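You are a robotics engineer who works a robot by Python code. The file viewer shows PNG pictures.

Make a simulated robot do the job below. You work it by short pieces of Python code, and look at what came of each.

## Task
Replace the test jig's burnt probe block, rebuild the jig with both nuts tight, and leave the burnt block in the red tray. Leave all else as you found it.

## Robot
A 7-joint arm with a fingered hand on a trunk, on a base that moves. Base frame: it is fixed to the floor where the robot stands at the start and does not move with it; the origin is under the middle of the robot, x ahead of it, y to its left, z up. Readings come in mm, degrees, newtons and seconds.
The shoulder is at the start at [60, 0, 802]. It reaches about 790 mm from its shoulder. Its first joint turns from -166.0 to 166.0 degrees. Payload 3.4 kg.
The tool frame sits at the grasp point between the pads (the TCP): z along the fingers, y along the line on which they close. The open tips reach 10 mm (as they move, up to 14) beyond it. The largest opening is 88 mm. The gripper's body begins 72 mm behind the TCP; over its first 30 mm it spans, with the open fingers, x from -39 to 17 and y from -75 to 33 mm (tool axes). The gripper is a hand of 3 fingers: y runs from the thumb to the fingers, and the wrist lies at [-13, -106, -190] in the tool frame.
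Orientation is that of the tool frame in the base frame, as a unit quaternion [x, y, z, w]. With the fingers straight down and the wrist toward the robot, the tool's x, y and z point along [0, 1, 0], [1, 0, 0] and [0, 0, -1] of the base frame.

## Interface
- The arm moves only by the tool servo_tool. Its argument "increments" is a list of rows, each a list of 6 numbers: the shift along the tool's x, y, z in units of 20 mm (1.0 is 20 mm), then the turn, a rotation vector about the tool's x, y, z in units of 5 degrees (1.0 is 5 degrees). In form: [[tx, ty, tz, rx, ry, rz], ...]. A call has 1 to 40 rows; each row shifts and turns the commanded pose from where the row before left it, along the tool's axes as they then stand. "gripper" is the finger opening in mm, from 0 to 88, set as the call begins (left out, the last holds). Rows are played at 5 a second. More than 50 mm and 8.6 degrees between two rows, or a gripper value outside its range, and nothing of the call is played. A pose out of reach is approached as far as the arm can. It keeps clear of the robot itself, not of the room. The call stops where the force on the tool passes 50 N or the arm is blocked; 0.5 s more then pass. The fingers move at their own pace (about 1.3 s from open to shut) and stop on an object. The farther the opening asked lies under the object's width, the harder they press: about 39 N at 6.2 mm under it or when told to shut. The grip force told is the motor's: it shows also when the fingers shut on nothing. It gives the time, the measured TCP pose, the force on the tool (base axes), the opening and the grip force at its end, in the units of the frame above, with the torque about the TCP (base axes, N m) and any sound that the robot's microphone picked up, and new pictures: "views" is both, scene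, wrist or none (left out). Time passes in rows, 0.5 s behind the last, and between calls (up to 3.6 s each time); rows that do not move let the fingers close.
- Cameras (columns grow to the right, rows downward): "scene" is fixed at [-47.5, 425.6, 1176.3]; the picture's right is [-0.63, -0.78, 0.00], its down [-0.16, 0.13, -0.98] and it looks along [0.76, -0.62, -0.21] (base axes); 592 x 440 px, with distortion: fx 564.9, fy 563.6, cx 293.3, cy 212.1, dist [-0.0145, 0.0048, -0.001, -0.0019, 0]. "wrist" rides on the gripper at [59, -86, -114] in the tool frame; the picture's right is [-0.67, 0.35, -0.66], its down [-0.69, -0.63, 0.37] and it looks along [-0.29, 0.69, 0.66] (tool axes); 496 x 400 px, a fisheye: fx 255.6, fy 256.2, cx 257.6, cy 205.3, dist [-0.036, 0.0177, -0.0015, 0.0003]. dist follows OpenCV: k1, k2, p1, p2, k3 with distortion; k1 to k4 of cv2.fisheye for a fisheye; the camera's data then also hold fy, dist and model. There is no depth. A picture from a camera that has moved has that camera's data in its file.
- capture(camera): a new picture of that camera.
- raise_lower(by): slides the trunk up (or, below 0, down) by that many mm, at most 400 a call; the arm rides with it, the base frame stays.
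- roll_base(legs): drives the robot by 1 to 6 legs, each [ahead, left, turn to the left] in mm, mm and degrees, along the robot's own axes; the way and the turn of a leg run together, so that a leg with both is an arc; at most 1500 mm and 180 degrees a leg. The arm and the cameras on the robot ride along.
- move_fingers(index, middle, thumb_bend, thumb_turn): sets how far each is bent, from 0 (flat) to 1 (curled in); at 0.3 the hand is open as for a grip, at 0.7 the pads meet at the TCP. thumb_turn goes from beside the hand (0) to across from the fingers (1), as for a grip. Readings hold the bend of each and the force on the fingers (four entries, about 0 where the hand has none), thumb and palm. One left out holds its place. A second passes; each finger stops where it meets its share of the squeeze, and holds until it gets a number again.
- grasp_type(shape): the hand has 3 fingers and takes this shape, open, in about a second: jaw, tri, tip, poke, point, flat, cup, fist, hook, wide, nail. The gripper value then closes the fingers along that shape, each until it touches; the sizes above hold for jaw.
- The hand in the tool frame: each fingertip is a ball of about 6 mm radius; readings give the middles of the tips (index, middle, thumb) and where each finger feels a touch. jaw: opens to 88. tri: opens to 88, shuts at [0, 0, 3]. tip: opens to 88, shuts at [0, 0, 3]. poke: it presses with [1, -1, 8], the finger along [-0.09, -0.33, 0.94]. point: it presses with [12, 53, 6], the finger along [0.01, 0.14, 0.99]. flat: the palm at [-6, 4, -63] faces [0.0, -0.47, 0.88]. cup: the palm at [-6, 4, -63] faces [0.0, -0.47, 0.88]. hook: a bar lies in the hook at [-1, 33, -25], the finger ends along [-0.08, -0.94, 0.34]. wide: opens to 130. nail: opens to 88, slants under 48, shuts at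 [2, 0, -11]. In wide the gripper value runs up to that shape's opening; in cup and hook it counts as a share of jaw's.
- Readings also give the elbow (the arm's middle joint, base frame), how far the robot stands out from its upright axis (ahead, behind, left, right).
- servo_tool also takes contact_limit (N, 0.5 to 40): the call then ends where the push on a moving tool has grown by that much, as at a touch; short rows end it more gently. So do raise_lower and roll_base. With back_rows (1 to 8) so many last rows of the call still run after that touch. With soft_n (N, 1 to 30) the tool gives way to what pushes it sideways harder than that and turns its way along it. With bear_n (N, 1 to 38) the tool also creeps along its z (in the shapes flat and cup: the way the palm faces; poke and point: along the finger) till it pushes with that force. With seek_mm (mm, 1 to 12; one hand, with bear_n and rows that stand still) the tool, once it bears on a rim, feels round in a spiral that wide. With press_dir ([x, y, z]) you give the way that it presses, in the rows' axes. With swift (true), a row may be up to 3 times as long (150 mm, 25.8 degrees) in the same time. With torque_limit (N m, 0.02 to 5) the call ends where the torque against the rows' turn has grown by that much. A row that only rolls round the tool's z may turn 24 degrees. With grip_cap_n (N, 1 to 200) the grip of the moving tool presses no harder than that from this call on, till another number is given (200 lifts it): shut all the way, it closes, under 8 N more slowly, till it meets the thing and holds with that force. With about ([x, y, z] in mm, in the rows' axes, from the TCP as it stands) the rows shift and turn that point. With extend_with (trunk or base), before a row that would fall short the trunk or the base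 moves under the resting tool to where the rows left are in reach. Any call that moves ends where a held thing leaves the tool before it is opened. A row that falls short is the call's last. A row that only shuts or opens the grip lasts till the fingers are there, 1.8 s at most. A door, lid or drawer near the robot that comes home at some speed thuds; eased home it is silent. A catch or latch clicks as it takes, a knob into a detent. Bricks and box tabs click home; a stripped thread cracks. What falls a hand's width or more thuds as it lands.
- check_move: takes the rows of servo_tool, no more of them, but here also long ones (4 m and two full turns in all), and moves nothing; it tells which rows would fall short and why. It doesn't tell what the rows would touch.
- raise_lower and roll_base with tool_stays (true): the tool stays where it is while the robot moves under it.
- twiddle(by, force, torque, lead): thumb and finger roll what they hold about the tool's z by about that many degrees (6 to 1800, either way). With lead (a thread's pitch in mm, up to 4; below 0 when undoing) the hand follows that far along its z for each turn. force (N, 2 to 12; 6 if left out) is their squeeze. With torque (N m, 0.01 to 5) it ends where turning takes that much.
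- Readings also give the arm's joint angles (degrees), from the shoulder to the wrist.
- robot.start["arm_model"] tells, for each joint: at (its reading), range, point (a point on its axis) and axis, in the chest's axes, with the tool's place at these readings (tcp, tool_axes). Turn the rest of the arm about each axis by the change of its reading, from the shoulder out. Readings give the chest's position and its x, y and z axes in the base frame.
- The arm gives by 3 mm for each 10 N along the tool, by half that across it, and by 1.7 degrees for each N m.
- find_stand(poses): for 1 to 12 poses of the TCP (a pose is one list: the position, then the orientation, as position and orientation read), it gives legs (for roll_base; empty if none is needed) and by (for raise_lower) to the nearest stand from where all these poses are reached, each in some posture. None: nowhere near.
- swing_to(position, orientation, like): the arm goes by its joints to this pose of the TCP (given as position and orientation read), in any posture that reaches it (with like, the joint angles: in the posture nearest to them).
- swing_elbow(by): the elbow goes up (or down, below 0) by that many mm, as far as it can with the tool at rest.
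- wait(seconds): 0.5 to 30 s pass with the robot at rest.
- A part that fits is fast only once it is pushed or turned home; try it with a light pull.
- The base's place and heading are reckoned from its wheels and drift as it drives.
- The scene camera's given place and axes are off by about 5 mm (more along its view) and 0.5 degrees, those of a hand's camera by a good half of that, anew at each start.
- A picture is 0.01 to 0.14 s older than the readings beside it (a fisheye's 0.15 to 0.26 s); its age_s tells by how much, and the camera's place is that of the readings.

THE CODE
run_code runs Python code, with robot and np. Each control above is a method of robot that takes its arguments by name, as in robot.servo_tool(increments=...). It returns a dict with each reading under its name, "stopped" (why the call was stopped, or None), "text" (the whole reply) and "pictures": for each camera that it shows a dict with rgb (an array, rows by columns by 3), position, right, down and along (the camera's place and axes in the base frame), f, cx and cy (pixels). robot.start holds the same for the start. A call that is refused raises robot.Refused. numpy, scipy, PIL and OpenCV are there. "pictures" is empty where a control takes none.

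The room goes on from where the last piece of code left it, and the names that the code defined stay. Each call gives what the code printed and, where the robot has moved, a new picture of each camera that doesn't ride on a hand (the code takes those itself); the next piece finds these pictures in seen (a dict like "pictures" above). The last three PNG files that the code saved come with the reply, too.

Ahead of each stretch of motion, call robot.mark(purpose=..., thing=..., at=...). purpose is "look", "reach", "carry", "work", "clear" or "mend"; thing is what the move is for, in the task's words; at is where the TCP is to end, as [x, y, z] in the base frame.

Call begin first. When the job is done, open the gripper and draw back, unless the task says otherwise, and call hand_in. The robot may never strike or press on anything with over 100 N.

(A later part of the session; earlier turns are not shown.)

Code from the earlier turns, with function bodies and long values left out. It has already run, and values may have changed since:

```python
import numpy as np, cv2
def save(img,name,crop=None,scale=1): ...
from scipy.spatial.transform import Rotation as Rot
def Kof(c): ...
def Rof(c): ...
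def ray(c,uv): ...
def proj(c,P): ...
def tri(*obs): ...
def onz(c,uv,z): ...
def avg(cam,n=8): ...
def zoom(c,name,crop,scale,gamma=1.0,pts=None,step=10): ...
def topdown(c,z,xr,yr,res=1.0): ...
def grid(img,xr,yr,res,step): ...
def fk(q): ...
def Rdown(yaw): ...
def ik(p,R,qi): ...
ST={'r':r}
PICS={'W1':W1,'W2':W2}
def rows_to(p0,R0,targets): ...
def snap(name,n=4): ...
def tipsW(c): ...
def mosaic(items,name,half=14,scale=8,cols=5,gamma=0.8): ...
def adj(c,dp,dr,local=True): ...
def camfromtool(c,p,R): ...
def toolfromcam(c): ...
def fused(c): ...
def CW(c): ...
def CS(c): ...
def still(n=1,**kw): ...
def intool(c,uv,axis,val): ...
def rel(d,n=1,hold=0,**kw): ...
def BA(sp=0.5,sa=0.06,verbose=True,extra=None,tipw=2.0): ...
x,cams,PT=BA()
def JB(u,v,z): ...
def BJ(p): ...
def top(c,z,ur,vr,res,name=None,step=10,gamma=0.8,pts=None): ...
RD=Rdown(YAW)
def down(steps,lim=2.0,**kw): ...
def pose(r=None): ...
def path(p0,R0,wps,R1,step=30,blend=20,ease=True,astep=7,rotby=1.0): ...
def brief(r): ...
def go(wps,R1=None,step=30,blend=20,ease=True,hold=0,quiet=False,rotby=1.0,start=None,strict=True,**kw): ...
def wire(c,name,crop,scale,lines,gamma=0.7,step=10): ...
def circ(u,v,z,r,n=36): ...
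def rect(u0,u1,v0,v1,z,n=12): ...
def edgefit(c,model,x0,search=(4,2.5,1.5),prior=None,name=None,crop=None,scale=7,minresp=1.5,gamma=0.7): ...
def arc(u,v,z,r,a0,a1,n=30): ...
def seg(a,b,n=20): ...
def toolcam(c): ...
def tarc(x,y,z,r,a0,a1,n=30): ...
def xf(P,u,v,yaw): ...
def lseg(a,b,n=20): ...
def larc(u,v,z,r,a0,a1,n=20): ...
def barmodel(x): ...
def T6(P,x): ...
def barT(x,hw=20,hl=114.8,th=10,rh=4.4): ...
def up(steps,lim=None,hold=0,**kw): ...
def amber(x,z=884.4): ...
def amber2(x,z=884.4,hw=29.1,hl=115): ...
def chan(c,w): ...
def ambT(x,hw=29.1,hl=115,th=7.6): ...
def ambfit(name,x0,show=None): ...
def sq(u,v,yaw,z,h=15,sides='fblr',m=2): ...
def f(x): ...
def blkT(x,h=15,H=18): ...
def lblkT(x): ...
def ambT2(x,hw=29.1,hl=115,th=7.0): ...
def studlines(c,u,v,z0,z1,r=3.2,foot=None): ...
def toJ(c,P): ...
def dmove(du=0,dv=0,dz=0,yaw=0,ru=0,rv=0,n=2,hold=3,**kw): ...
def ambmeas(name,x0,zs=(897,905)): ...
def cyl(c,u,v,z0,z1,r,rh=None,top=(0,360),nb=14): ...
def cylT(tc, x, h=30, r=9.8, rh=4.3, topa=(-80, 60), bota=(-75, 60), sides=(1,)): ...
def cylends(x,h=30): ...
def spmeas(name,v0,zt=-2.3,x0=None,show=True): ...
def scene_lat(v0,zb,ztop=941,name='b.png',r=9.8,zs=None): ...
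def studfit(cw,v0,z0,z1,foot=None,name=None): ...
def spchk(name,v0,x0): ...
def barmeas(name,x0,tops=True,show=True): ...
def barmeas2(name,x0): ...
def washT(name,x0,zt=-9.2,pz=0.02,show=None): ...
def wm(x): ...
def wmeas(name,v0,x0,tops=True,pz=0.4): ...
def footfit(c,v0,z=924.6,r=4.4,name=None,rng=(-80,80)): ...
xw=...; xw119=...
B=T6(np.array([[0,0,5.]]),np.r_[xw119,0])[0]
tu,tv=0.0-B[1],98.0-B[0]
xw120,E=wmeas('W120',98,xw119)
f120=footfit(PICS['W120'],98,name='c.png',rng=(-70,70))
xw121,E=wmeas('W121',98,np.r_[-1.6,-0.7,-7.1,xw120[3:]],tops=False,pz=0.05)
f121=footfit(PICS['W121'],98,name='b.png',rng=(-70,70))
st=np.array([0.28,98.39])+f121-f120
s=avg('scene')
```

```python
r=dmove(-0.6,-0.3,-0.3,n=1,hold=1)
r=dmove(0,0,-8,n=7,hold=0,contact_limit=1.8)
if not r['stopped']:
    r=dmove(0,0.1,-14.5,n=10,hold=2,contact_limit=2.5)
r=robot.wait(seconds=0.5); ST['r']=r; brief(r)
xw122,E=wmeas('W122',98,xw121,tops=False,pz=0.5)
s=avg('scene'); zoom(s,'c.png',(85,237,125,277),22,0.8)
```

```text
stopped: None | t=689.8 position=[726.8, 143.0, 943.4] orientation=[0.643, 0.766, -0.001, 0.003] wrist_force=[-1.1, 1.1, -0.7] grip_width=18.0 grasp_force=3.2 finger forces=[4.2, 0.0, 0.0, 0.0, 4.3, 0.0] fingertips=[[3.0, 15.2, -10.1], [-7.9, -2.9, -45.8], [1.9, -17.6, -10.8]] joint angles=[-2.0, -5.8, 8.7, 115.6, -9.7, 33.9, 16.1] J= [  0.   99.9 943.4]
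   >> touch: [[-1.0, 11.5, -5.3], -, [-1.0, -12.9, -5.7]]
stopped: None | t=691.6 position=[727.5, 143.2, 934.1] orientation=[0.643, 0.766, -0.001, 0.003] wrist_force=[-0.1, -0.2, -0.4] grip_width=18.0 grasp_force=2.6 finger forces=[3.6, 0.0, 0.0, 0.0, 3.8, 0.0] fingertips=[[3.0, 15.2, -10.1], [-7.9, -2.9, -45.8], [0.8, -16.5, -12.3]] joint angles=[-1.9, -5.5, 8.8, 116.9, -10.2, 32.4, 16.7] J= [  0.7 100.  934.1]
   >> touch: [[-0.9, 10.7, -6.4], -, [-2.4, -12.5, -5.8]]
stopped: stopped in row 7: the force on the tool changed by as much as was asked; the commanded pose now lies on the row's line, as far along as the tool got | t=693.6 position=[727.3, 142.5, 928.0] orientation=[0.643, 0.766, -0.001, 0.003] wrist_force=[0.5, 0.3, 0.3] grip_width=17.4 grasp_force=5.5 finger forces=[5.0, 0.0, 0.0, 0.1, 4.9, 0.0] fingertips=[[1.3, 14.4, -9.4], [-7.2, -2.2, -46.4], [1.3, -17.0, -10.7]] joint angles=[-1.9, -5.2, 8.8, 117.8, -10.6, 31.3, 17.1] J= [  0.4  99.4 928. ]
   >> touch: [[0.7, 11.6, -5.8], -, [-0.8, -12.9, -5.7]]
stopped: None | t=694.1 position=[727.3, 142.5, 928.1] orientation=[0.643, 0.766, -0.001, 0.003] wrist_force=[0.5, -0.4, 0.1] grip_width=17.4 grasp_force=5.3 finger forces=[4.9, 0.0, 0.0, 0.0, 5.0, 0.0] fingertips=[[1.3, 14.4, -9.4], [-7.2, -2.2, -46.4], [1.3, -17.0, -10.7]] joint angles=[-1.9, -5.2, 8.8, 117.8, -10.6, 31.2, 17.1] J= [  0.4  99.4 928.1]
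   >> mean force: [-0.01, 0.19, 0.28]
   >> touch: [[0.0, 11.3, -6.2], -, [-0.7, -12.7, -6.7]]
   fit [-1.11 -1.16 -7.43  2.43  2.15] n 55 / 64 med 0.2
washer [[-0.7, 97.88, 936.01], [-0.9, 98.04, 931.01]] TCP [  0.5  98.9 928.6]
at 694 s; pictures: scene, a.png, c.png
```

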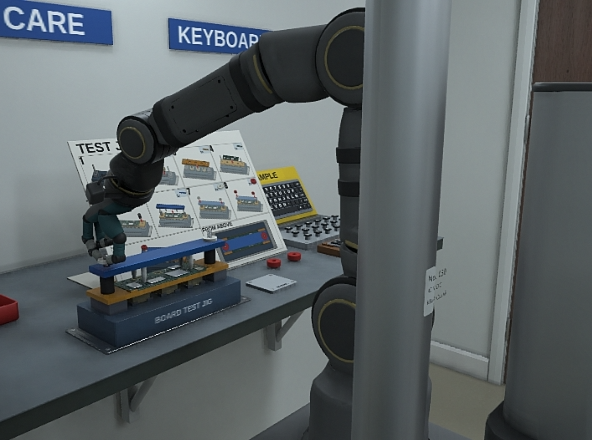

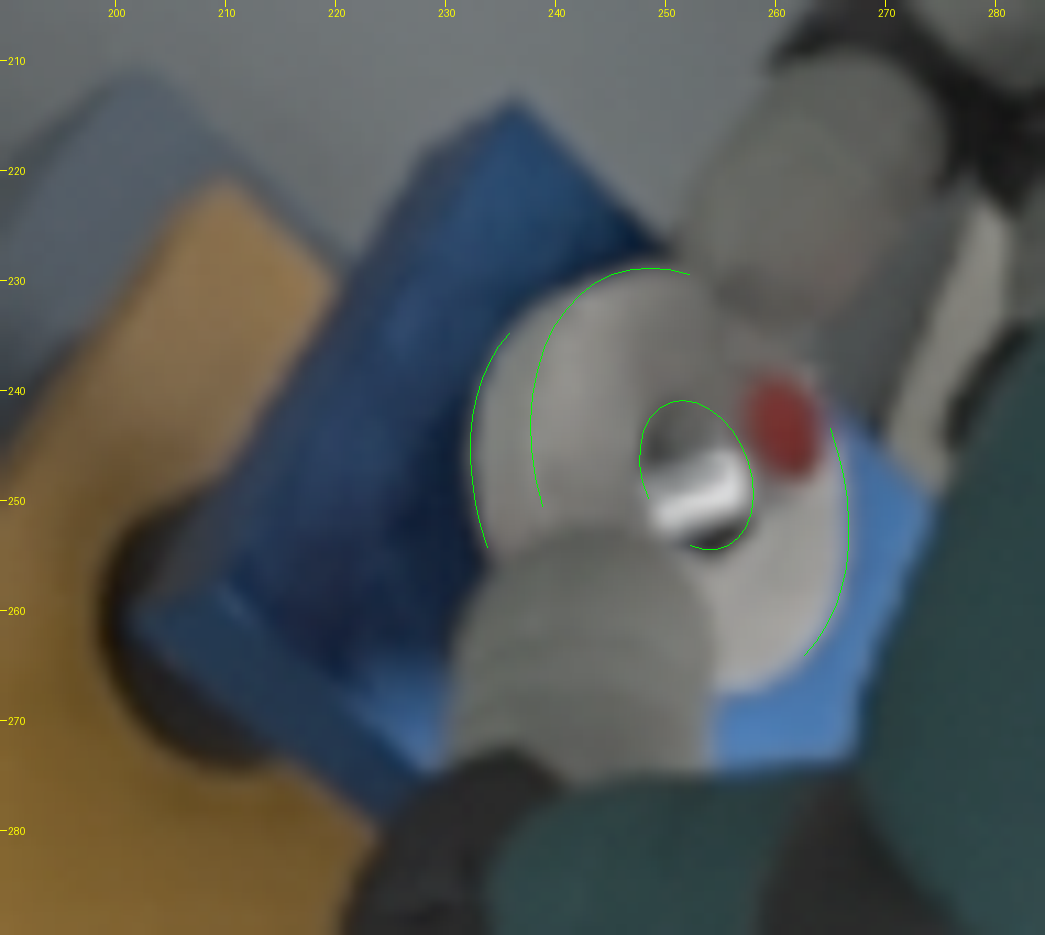

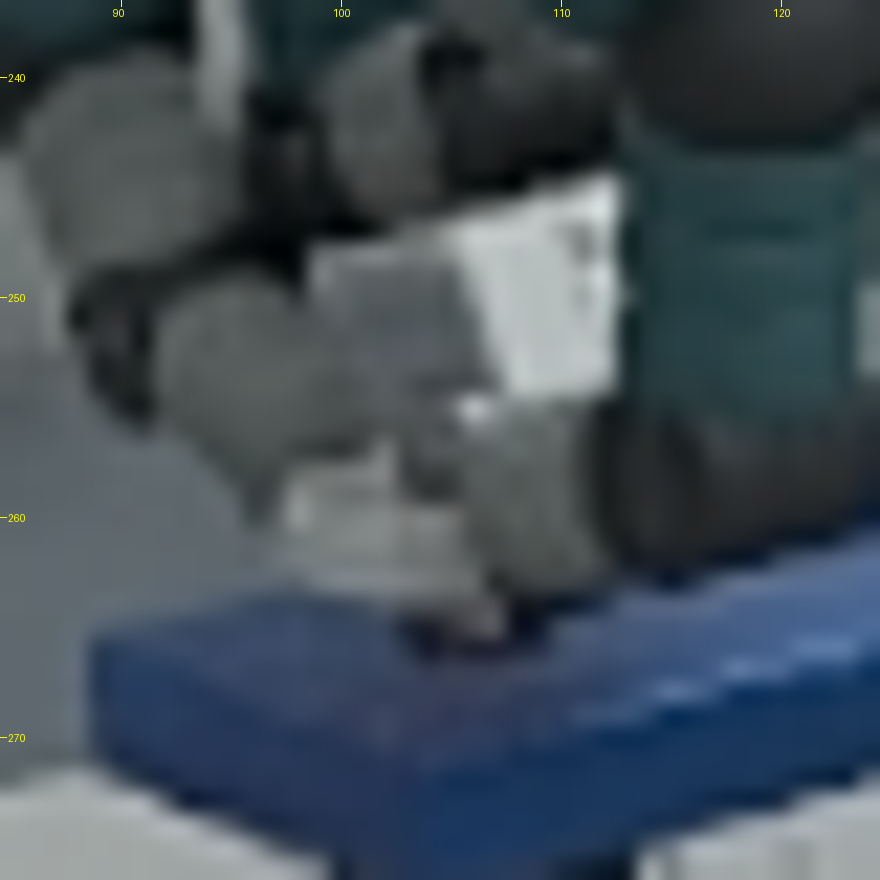

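```python
r=dmove(0,0.1,-8.5,n=8,hold=2,contact_limit=3.0)
r=robot.wait(seconds=0.5); ST['r']=r; brief(r)
xw123,E=wmeas('W123',98,xw122,tops=False,pz=0.5)
s=avg('scene'); zoom(s,'c.png',(85,237,125,277),22,0.8)
```

```text
stopped: stopped in row 6: the force on the tool changed by as much as was asked; the commanded pose now lies on the row's line, as far along as the tool got | t=695.7 position=[726.6, 142.9, 923.6] orientation=[0.643, 0.766, -0.001, 0.003] wrist_force=[0.1, 1.2, 0.1] grip_width=17.4 grasp_force=5.3 finger forces=[5.5, 0.0, 0.0, 0.1, 5.5, 0.1] fingertips=[[1.3, 14.4, -9.4], [-7.2, -2.2, -46.4], [1.3, -17.0, -10.7]] joint angles=[-1.8, -5.0, 8.8, 118.2, -10.8, 30.6, 17.2] J= [ -0.2  99.9 923.6]
   >> touch: [[1.0, 11.3, -5.8], -, [-0.8, -13.0, -4.8]]
stopped: None | t=696.2 position=[726.6, 142.9, 923.7] orientation=[0.643, 0.766, -0.001, 0.003] wrist_force=[-0.3, 0.4, -0.2] grip_width=17.4 grasp_force=5.2 finger forces=[5.4, 0.1, 0.1, 0.1, 5.5, 0.1] fingertips=[[1.3, 14.4, -9.4], [-7.2, -2.2, -46.4], [1.3, -17.0, -10.7]] joint angles=[-1.8, -5.0, 8.8, 118.2, -10.8, 30.6, 17.2] J= [ -0.2  99.9 923.7]
   >> mean force: [0.21, 0.64, -0.32]
   >> touch: [[0.1, 10.8, -5.9], -, [-1.0, -13.7, -4.9]]
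   fit [-0.7  -1.52 -7.84 -0.5   2.29] n 52 / 64 med 0.17
washer [[-1.21, 98.06, 932.06], [-1.16, 98.23, 927.06]] TCP [  0.3  98.7 924.2]
at 696 s; pictures: scene, a.png, c.png
```

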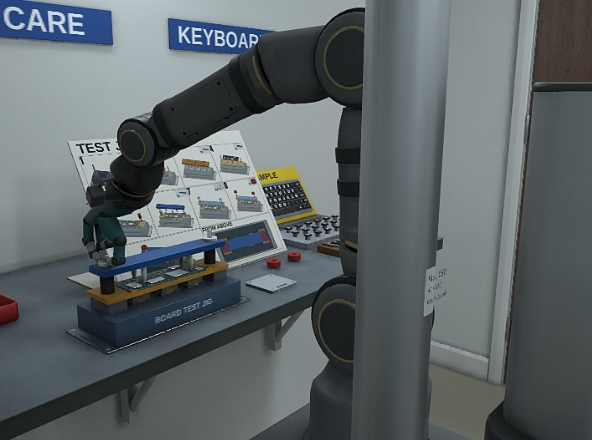

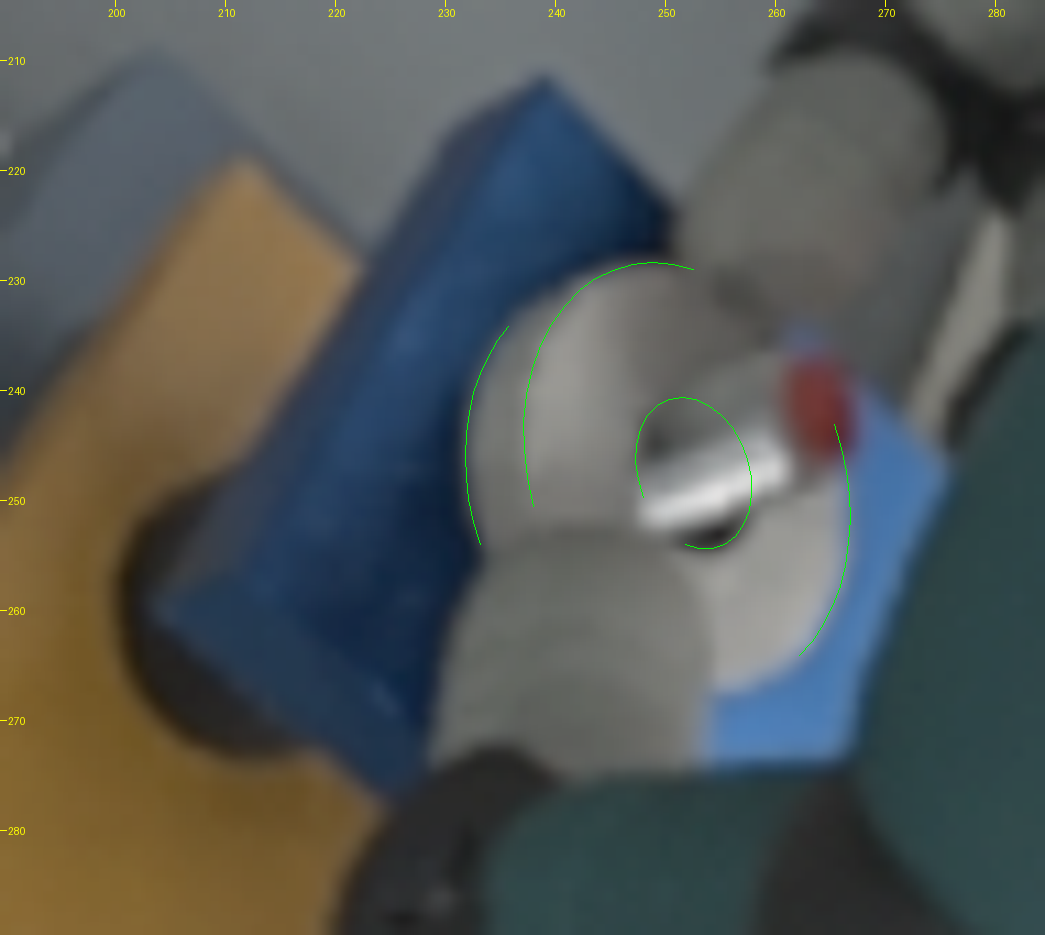

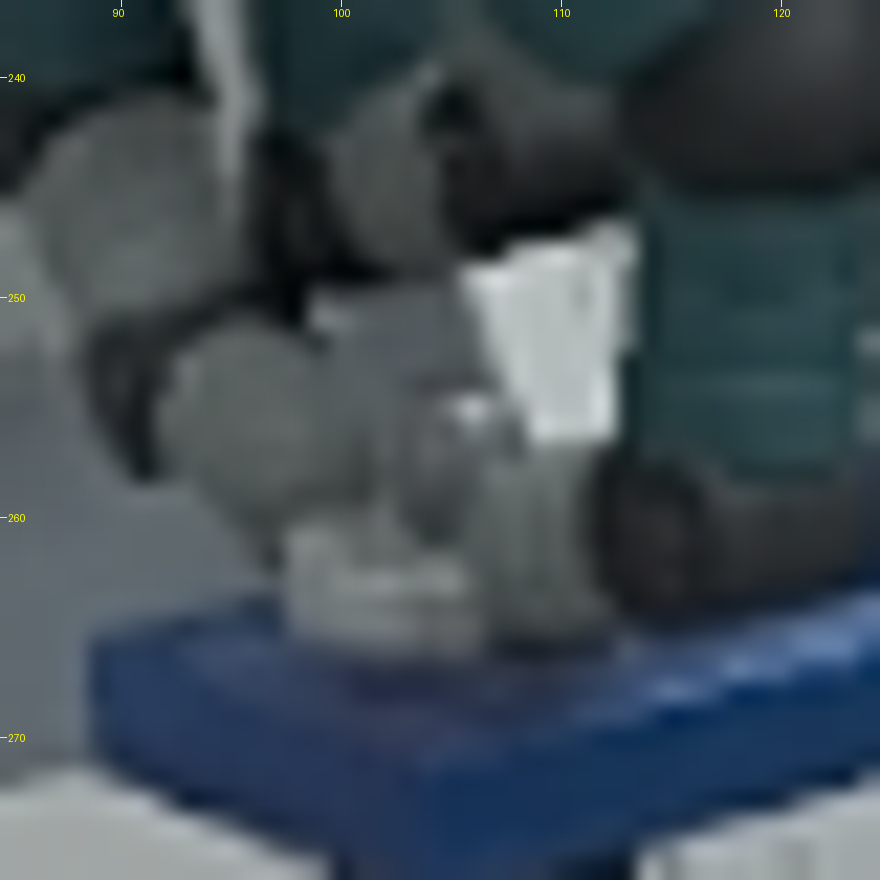

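```python
r=dmove(0.2,0.5,-0.3,n=1,hold=0)
r=dmove(0,0,-4.5,n=5,hold=2,contact_limit=3.0)
r=robot.wait(seconds=0.5); ST['r']=r; brief(r)
xw124,E=wmeas('W124',98,xw123,tops=False,pz=0.5)
s=avg('scene'); zoom(s,'c.png',(85,237,125,277),22,0.8)
```

```text
stopped: None | t=696.8 position=[726.8, 142.5, 925.7] orientation=[0.644, 0.765, -0.001, 0.003] wrist_force=[-0.1, 0.0, 0.3] grip_width=17.4 grasp_force=5.1 finger forces=[5.4, 0.0, 0.0, 0.1, 5.6, 0.0] fingertips=[[1.3, 14.4, -9.4], [-7.2, -2.2, -46.4], [1.3, -17.0, -10.7]] joint angles=[-1.8, -4.9, 8.9, 118.0, -11.0, 30.8, 17.5] J= [ -0.1  99.4 925.7]
   >> touch: [[0.3, 11.1, -5.3], -, [-1.2, -12.7, -5.3]]
stopped: stopped in row 5: the force on the tool changed by as much as was asked; the commanded pose now lies on the row's line, as far along as the tool got | t=698.4 position=[726.8, 143.6, 921.5] orientation=[0.643, 0.766, -0.001, 0.003] wrist_force=[0.1, 0.3, 1.3] grip_width=17.4 grasp_force=4.6 finger forces=[5.8, 0.0, 0.0, 0.1, 6.1, 0.0] fingertips=[[1.3, 14.4, -9.4], [-7.2, -2.2, -46.4], [1.3, -17.0, -10.7]] joint angles=[-1.8, -4.8, 9.0, 118.5, -11.1, 30.1, 17.7] J= [  0.1 100.5 921.5]
   >> touch: [[-0.5, 11.2, -6.0], -, [-0.7, -13.6, -5.6]]
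stopped: None | t=698.9 position=[726.8, 143.5, 921.5] orientation=[0.643, 0.766, -0.001, 0.003] wrist_force=[-0.1, 0.0, 1.4] grip_width=17.4 grasp_force=5.3 finger forces=[5.6, 0.0, 0.1, 0.0, 6.1, 0.0] fingertips=[[1.3, 14.4, -9.4], [-7.2, -2.2, -46.4], [1.3, -17.0, -10.7]] joint angles=[-1.8, -4.8, 9.0, 118.5, -11.2, 30.1, 17.7] J= [  0.1 100.4 921.5]
   >> mean force: [0.22, 0.25, 1.09]
   >> touch: [[0.5, 11.0, -5.9], -, [-1.2, -13.4, -6.3]]
   fit [-0.8  -1.3  -7.96 -0.07 -0.43] n 50 / 64 med 0.11
washer [[-1.07, 98.99, 929.67], [-1.05, 98.92, 924.67]] TCP [  0.2  99.7 921.7]
at 699 s; pictures: scene, a.png, c.png
```

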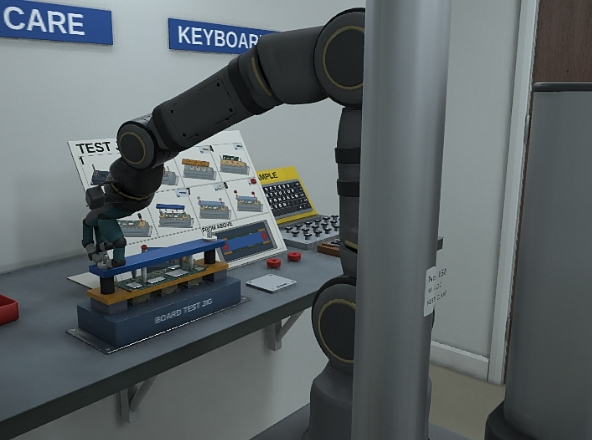

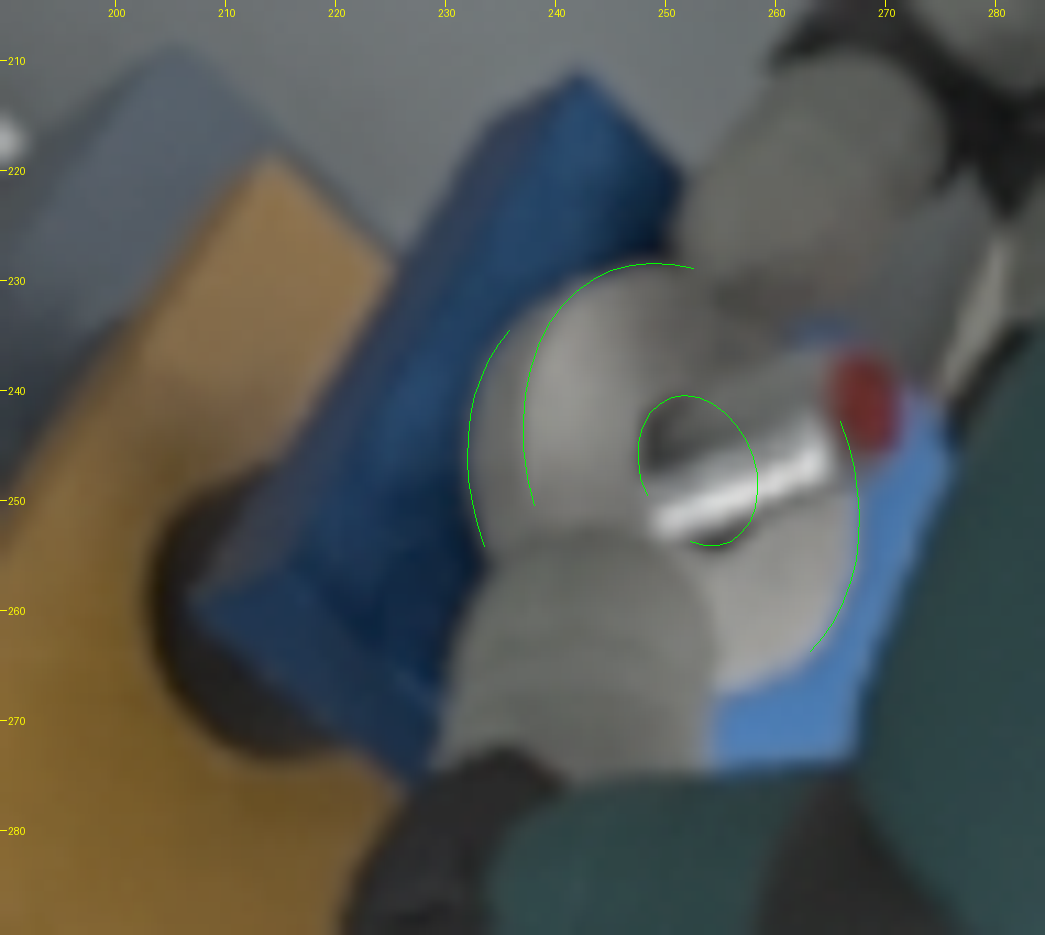

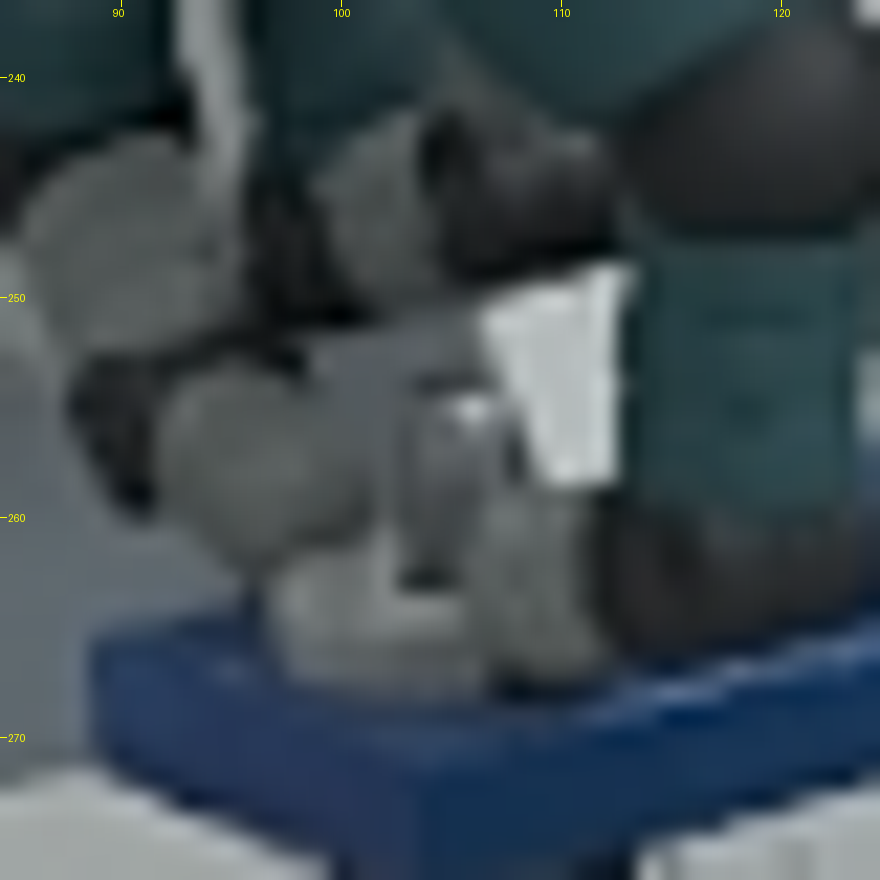

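```python
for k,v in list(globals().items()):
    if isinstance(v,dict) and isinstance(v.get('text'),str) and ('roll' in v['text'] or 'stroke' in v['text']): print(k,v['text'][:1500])
print(PT); print([(j['range']) for j in robot.start['arm_model']['joints']] if 'joints' in robot.start['arm_model'] else robot.start['arm_model'])
robot.mark(purpose='clear',thing='left washer',at=JB(0,99,970).tolist())
r=still(1,gripper=31)
r=go([JB(0,99.5,972)],RD,step=18,ease=False,strict=False)
r=robot.grasp_type(shape='tip'); ST['r']=r
robot.mark(purpose='reach',thing='right nut',at=JB(39.3,-302,832).tolist())
r=go([JB(2,60,985),JB(30,-250,975),JB(39.3,-302,910),JB(39.3,-302,858)],RD,step=30,blend=30,hold=5,gripper=46,grip_cap_n=6)
c=snap('W125'); zoom(c,'a.png',(170,190,310,330),7.5,0.7)
s=avg('scene'); PICS['S125']=s; zoom(s,'b.png',(70,215,330,335),4.4,0.8)
```

```text
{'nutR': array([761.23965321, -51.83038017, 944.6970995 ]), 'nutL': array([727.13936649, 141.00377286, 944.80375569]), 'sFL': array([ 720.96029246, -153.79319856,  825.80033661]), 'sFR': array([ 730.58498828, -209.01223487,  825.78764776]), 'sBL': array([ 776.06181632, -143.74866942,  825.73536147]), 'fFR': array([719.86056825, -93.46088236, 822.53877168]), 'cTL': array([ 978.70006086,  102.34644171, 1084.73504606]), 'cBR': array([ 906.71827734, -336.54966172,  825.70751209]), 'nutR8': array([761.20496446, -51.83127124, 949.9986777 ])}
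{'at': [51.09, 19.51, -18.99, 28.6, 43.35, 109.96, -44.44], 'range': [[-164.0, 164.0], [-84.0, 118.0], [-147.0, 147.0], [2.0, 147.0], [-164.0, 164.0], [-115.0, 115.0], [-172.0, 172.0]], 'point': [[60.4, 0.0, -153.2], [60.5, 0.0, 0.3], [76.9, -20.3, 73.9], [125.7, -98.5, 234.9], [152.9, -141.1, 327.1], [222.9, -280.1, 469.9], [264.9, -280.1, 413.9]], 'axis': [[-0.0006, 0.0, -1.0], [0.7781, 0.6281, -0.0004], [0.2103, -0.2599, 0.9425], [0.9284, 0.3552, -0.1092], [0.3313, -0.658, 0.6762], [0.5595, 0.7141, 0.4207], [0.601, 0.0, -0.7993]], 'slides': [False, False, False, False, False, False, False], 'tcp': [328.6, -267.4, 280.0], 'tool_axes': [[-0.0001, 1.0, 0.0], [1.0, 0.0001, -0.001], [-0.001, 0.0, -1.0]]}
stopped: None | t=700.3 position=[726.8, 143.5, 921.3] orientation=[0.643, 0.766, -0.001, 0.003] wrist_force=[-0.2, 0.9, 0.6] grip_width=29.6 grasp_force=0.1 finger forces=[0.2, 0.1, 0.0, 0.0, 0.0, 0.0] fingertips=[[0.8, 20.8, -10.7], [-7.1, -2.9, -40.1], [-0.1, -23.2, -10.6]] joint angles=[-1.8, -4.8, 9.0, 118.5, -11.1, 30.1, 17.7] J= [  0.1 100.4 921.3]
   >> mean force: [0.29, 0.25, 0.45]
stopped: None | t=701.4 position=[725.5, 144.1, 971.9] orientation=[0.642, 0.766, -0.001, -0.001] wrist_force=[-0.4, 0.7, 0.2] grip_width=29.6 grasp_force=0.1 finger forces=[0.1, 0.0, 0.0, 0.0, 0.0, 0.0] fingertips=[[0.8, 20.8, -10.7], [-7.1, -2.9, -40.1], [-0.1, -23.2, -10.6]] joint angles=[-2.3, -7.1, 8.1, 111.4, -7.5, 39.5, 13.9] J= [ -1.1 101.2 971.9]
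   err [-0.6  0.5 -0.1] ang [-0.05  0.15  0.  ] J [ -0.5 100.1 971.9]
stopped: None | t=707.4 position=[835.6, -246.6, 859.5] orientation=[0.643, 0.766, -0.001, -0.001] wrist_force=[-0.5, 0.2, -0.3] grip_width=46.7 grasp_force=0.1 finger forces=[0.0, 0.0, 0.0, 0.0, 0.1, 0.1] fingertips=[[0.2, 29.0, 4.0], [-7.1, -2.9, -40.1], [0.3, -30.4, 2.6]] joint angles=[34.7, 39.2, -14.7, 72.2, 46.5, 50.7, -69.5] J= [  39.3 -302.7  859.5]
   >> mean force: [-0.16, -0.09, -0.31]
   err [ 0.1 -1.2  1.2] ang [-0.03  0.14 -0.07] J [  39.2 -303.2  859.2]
at 707 s; pictures: scene, a.png, b.png
```

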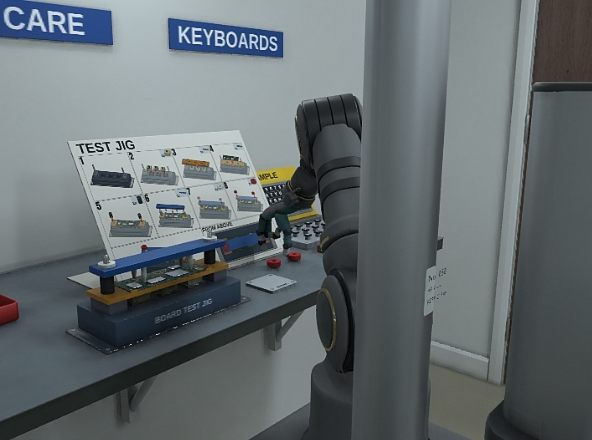

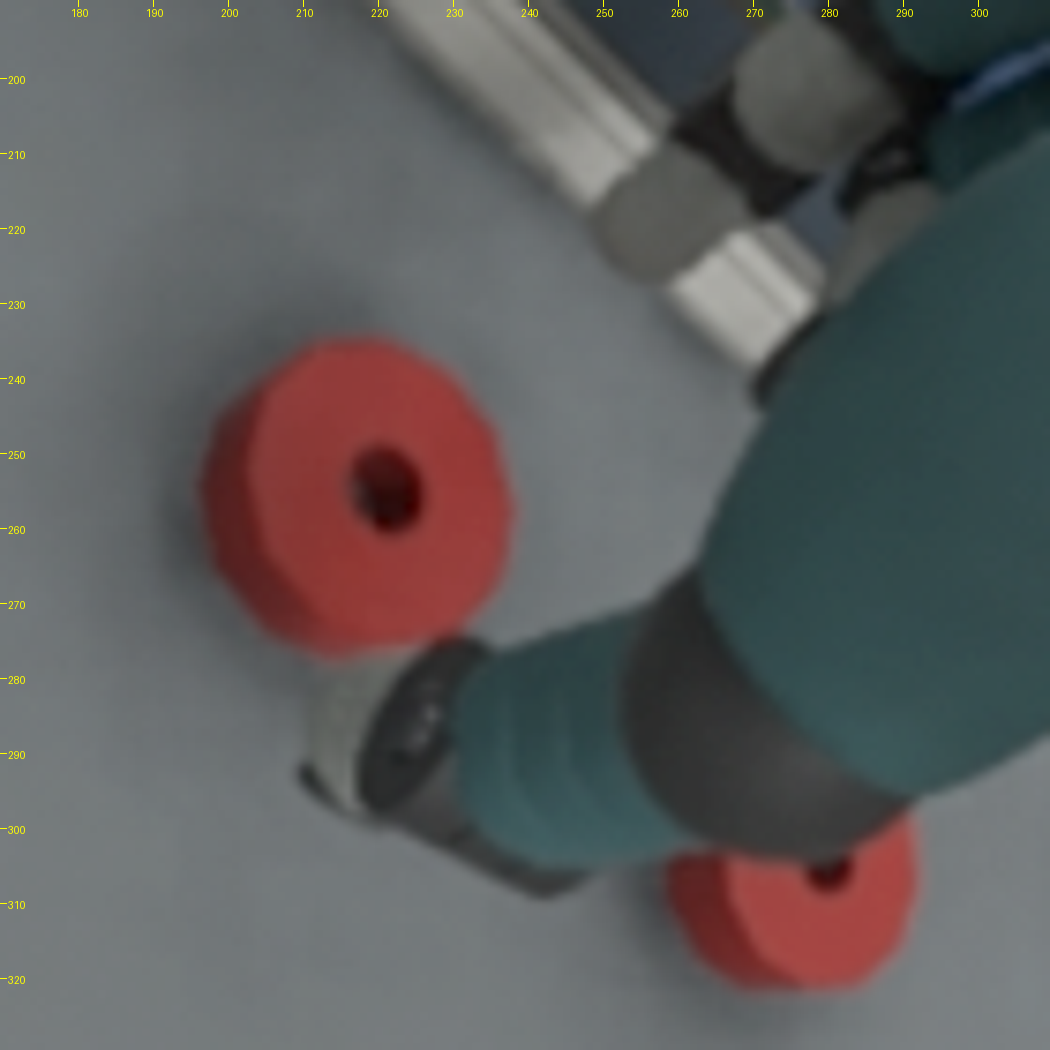

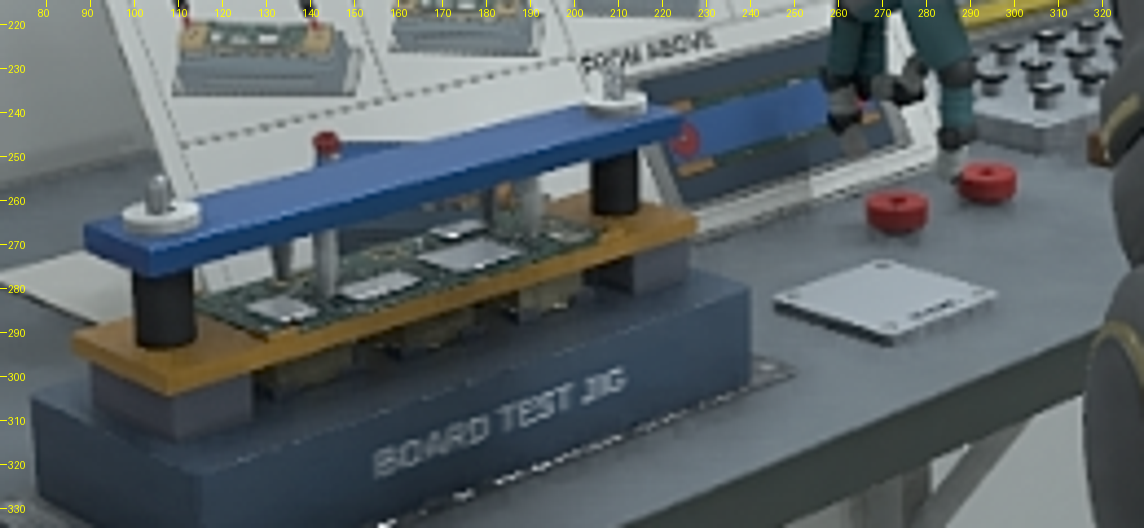

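```python
def poly12(R,ph,z,a0,a1,n=40,N=12):
    a=np.radians(np.linspace(a0,a1,n)); s=2*np.pi/N; d=(a-np.radians(ph)+s/2)%s-s/2   # ph: direction of a flat's normal
    r=R/np.cos(d); return np.c_[r*np.cos(a),r*np.sin(a),np.full(n,float(z))]
RED=np.array([0.9,-0.9,0])
def nutT(x,R=14.5,rh=4.0,th=10.5,inh=False):
    # x: top centre in tool, tilt rx ry, phase
    if not inh: L=[tarc(0,0,0,rh,0,360,24),poly12(R,x[5],0,45,215,50),poly12(R,x[5],th,-60,25,30)]
    else: L=[tarc(0,0,0,rh,0,360,24),poly12(R,x[5],0,35,60,10),poly12(R,x[5],0,125,195,24),poly12(R,x[5],th,-45,25,24)]
    return [T6(P,np.r_[x[:5],0]) for P in L]
c=PICS['W125']; tc=toolcam(c); p,R=fused(c); zt=p[2]-834.8
best=[]
for ph in (0,10,20):
    x=edgefit(tc,lambda x:nutT(x[:6],x[6],x[7],x[8]),[1,0,zt,0,0,ph,14.3,4,10.5],prior=[5,5,0.02,0.02,0.02,30,1,1,2],search=(5,3,2,1.2)); best.append(x)
wire(tc,'a.png',(185,225,250,290),15,nutT(x[:6],x[6],x[7],x[8]))
```

```text
fit [ 1.89  0.16 24.4   0.    0.   12.98 14.29  4.02  9.36] n 103 / 104 med 0.1
   fit [ 1.89  0.16 24.4   0.    0.   12.85 14.28  4.02  9.37] n 103 / 104 med 0.1
   fit [ 1.89  0.17 24.4   0.    0.   12.84 14.28  4.03  9.41] n 103 / 104 med 0.1
at 707 s; pictures: a.png
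```

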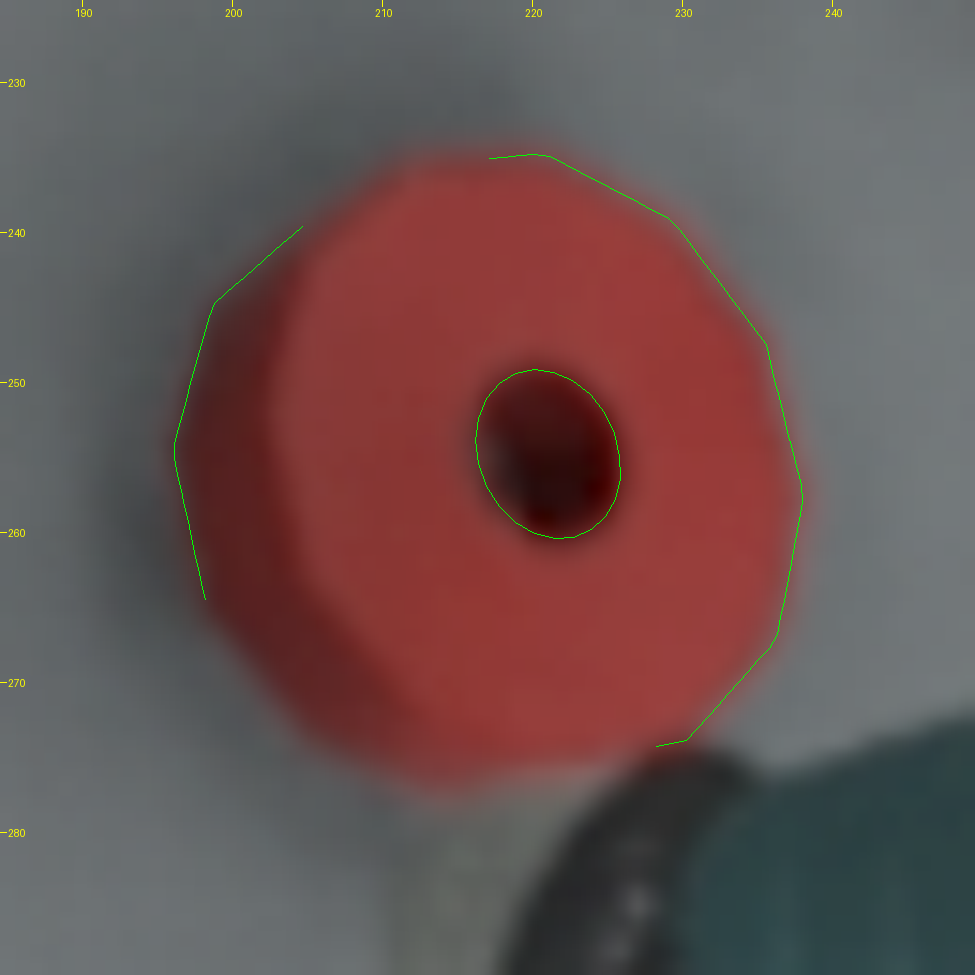

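```python
p,R=pose(); R1=R@Rot.from_euler('z',12.9,degrees=True).as_matrix()
ctr=p+R@np.array([1.89,0.16,24.4]); tgt=ctr-R1@np.array([0.3,-0.7,-2.3])
rows=rows_to(p,R,path(p,R,[np.r_[tgt[:2],tgt[2]+13],tgt],R1,step=9,blend=6,rotby=0.6))+[[0.]*6]*3
r=robot.servo_tool(increments=rows); ST['r']=r; brief(r)
c=snap('W126'); tc=toolcam(c); zt=fused(c)[0][2]-834.8
def nutfit(name,x0,pz=0.3,pt=3,show='a.png',inh=True):
    c=PICS[name]; tc=toolcam(c)
    x=edgefit(tc,lambda x:nutT(x,14.3,4.02,9.4,inh),x0,prior=[3,3,pz,pt,pt,15],search=(4,2.5,1.5,1))
    if show: wire(tc,show,(200,205,290,295),11,nutT(x,14.3,4.02,9.4,inh))
    return x
xn=nutfit('W126',[0.3,-0.7,zt,0,0,0],pt=0.05)
```

```text
stopped: None | t=709.5 position=[838.6, -243.6, 830.5] orientation=[0.723, 0.691, 0.004, -0.002] wrist_force=[-0.3, -0.4, 0.5] grip_width=46.7 grasp_force=0.1 finger forces=[0.1, 0.1, 0.0, 0.0, 0.1, 0.0] fingertips=[[0.2, 29.0, 4.0], [-7.1, -2.9, -40.1], [0.3, -30.4, 2.6]] joint angles=[30.6, 38.0, -16.5, 80.2, 47.7, 38.5, -61.1] J= [  42.8 -300.2  830.5]
   >> mean force: [0.02, 0.12, -0.23]
   fit [-0.69 -1.99 -3.12  0.    0.01 -1.25] n 76 / 82 med 0.1
at 710 s; pictures: scene, a.png
```

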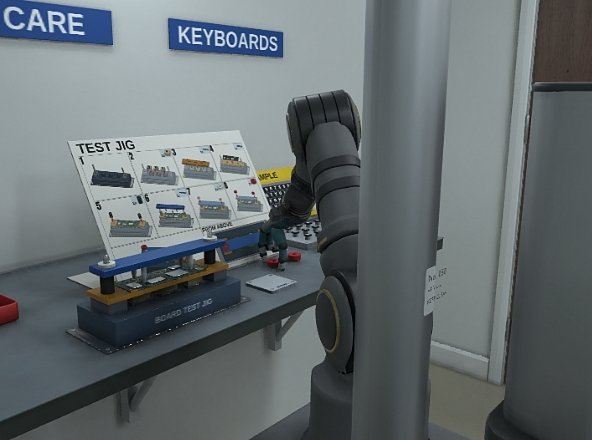

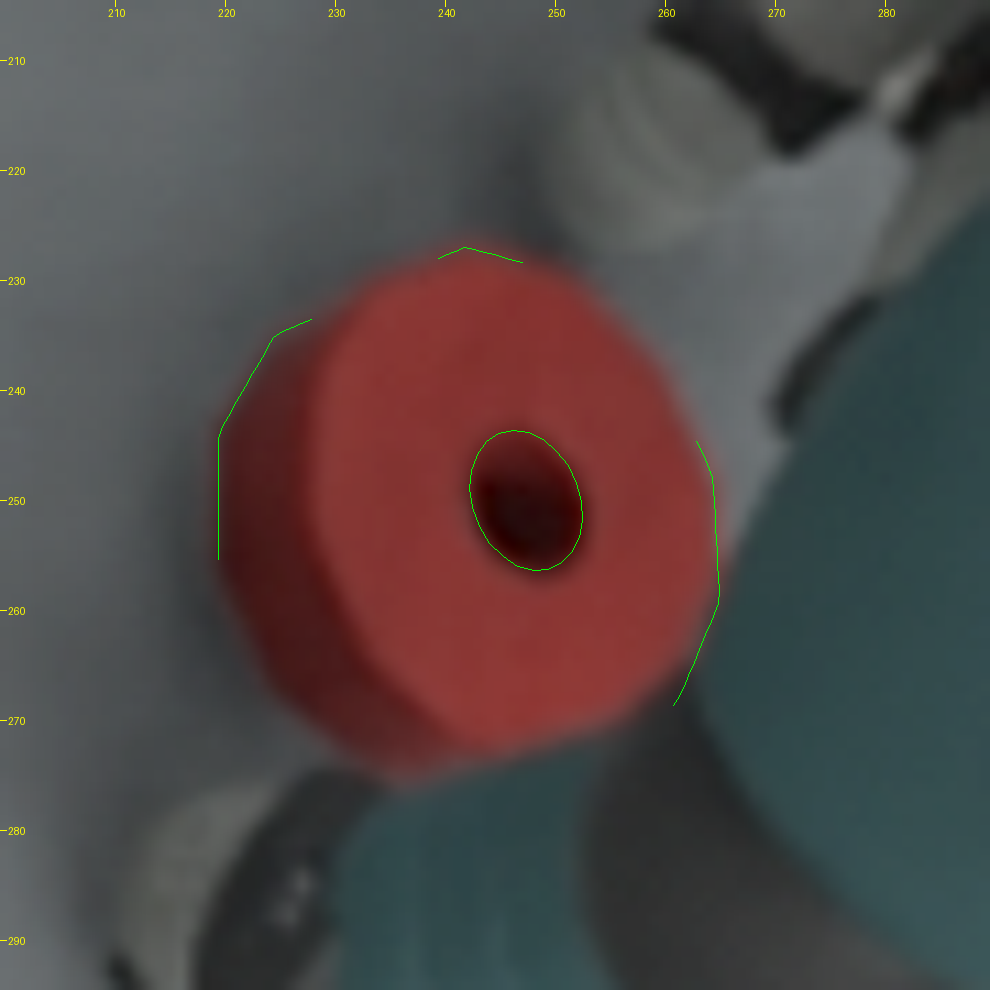

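```python
r=rel([-0.9,-1.2,-0.5],1,hold=1)
r=still(4,gripper=0,grip_cap_n=6)
snap('W127'); xn=nutfit('W127',[0.2,-0.7,-2.7,0,0,0],show='b.png')
robot.mark(purpose='carry',thing='right nut',at=JB(0,-98,948).tolist())
r=up([3,6,9],hold=2)
snap('W128'); xn128=nutfit('W128',xn,pt=6)
```

```text
stopped: None | t=710.1 position=[837.2, -246.0, 832.0] orientation=[0.723, 0.691, 0.004, -0.002] wrist_force=[0.1, 0.2, 0.2] grip_width=46.7 grasp_force=0.1 finger forces=[0.1, 0.1, 0.1, 0.0, 0.1, 0.1] fingertips=[[0.2, 29.0, 4.0], [-7.1, -2.9, -40.1], [0.3, -30.4, 2.6]] joint angles=[30.7, 37.9, -16.5, 80.2, 47.7, 38.6, -61.2] J= [  41.  -302.3  832. ]
stopped: None | t=712.1 position=[837.0, -246.0, 831.7] orientation=[0.723, 0.691, 0.004, -0.002] wrist_force=[-1.2, 0.0, 0.4] grip_width=22.0 grasp_force=5.8 finger forces=[5.9, 0.1, 0.0, 0.0, 6.0, 0.0] fingertips=[[-0.3, 16.2, 4.7], [-7.2, -2.4, -44.4], [0.7, -20.1, 1.7]] joint angles=[30.7, 37.9, -16.5, 80.3, 47.7, 38.5, -61.3] J= [  40.8 -302.3  831.7]
   >> mean force: [-0.08, -0.05, 0.07]
   >> touch: [[-0.3, 13.9, 4.0], -, [0.9, -15.1, 2.0]]
   fit [ 0.15 -1.11 -3.37  1.04 -0.07 -0.3 ] n 73 / 82 med 0.1
stopped: None | t=713.2 position=[835.6, -246.9, 849.6] orientation=[0.725, 0.689, 0.004, 0.0] wrist_force=[0.1, 0.1, -0.4] grip_width=22.0 grasp_force=6.0 finger forces=[5.9, 0.0, 0.0, 0.0, 6.0, 0.1] fingertips=[[-0.3, 16.2, 4.7], [-6.8, -2.1, -48.8], [0.6, -18.3, 2.1]] joint angles=[29.9, 36.0, -17.8, 79.8, 45.9, 40.3, -58.7] J= [  39.3 -303.   849.6]
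   >> mean force: [0.05, 0.3, -0.07]
   >> touch: [[-0.9, 12.4, 4.4], -, [1.5, -14.5, 2.3]]
   fit [ 0.23 -0.84 -3.37  1.33  0.17  0.34] n 73 / 82 med 0.11
at 713 s; pictures: scene, b.png, a.png
```

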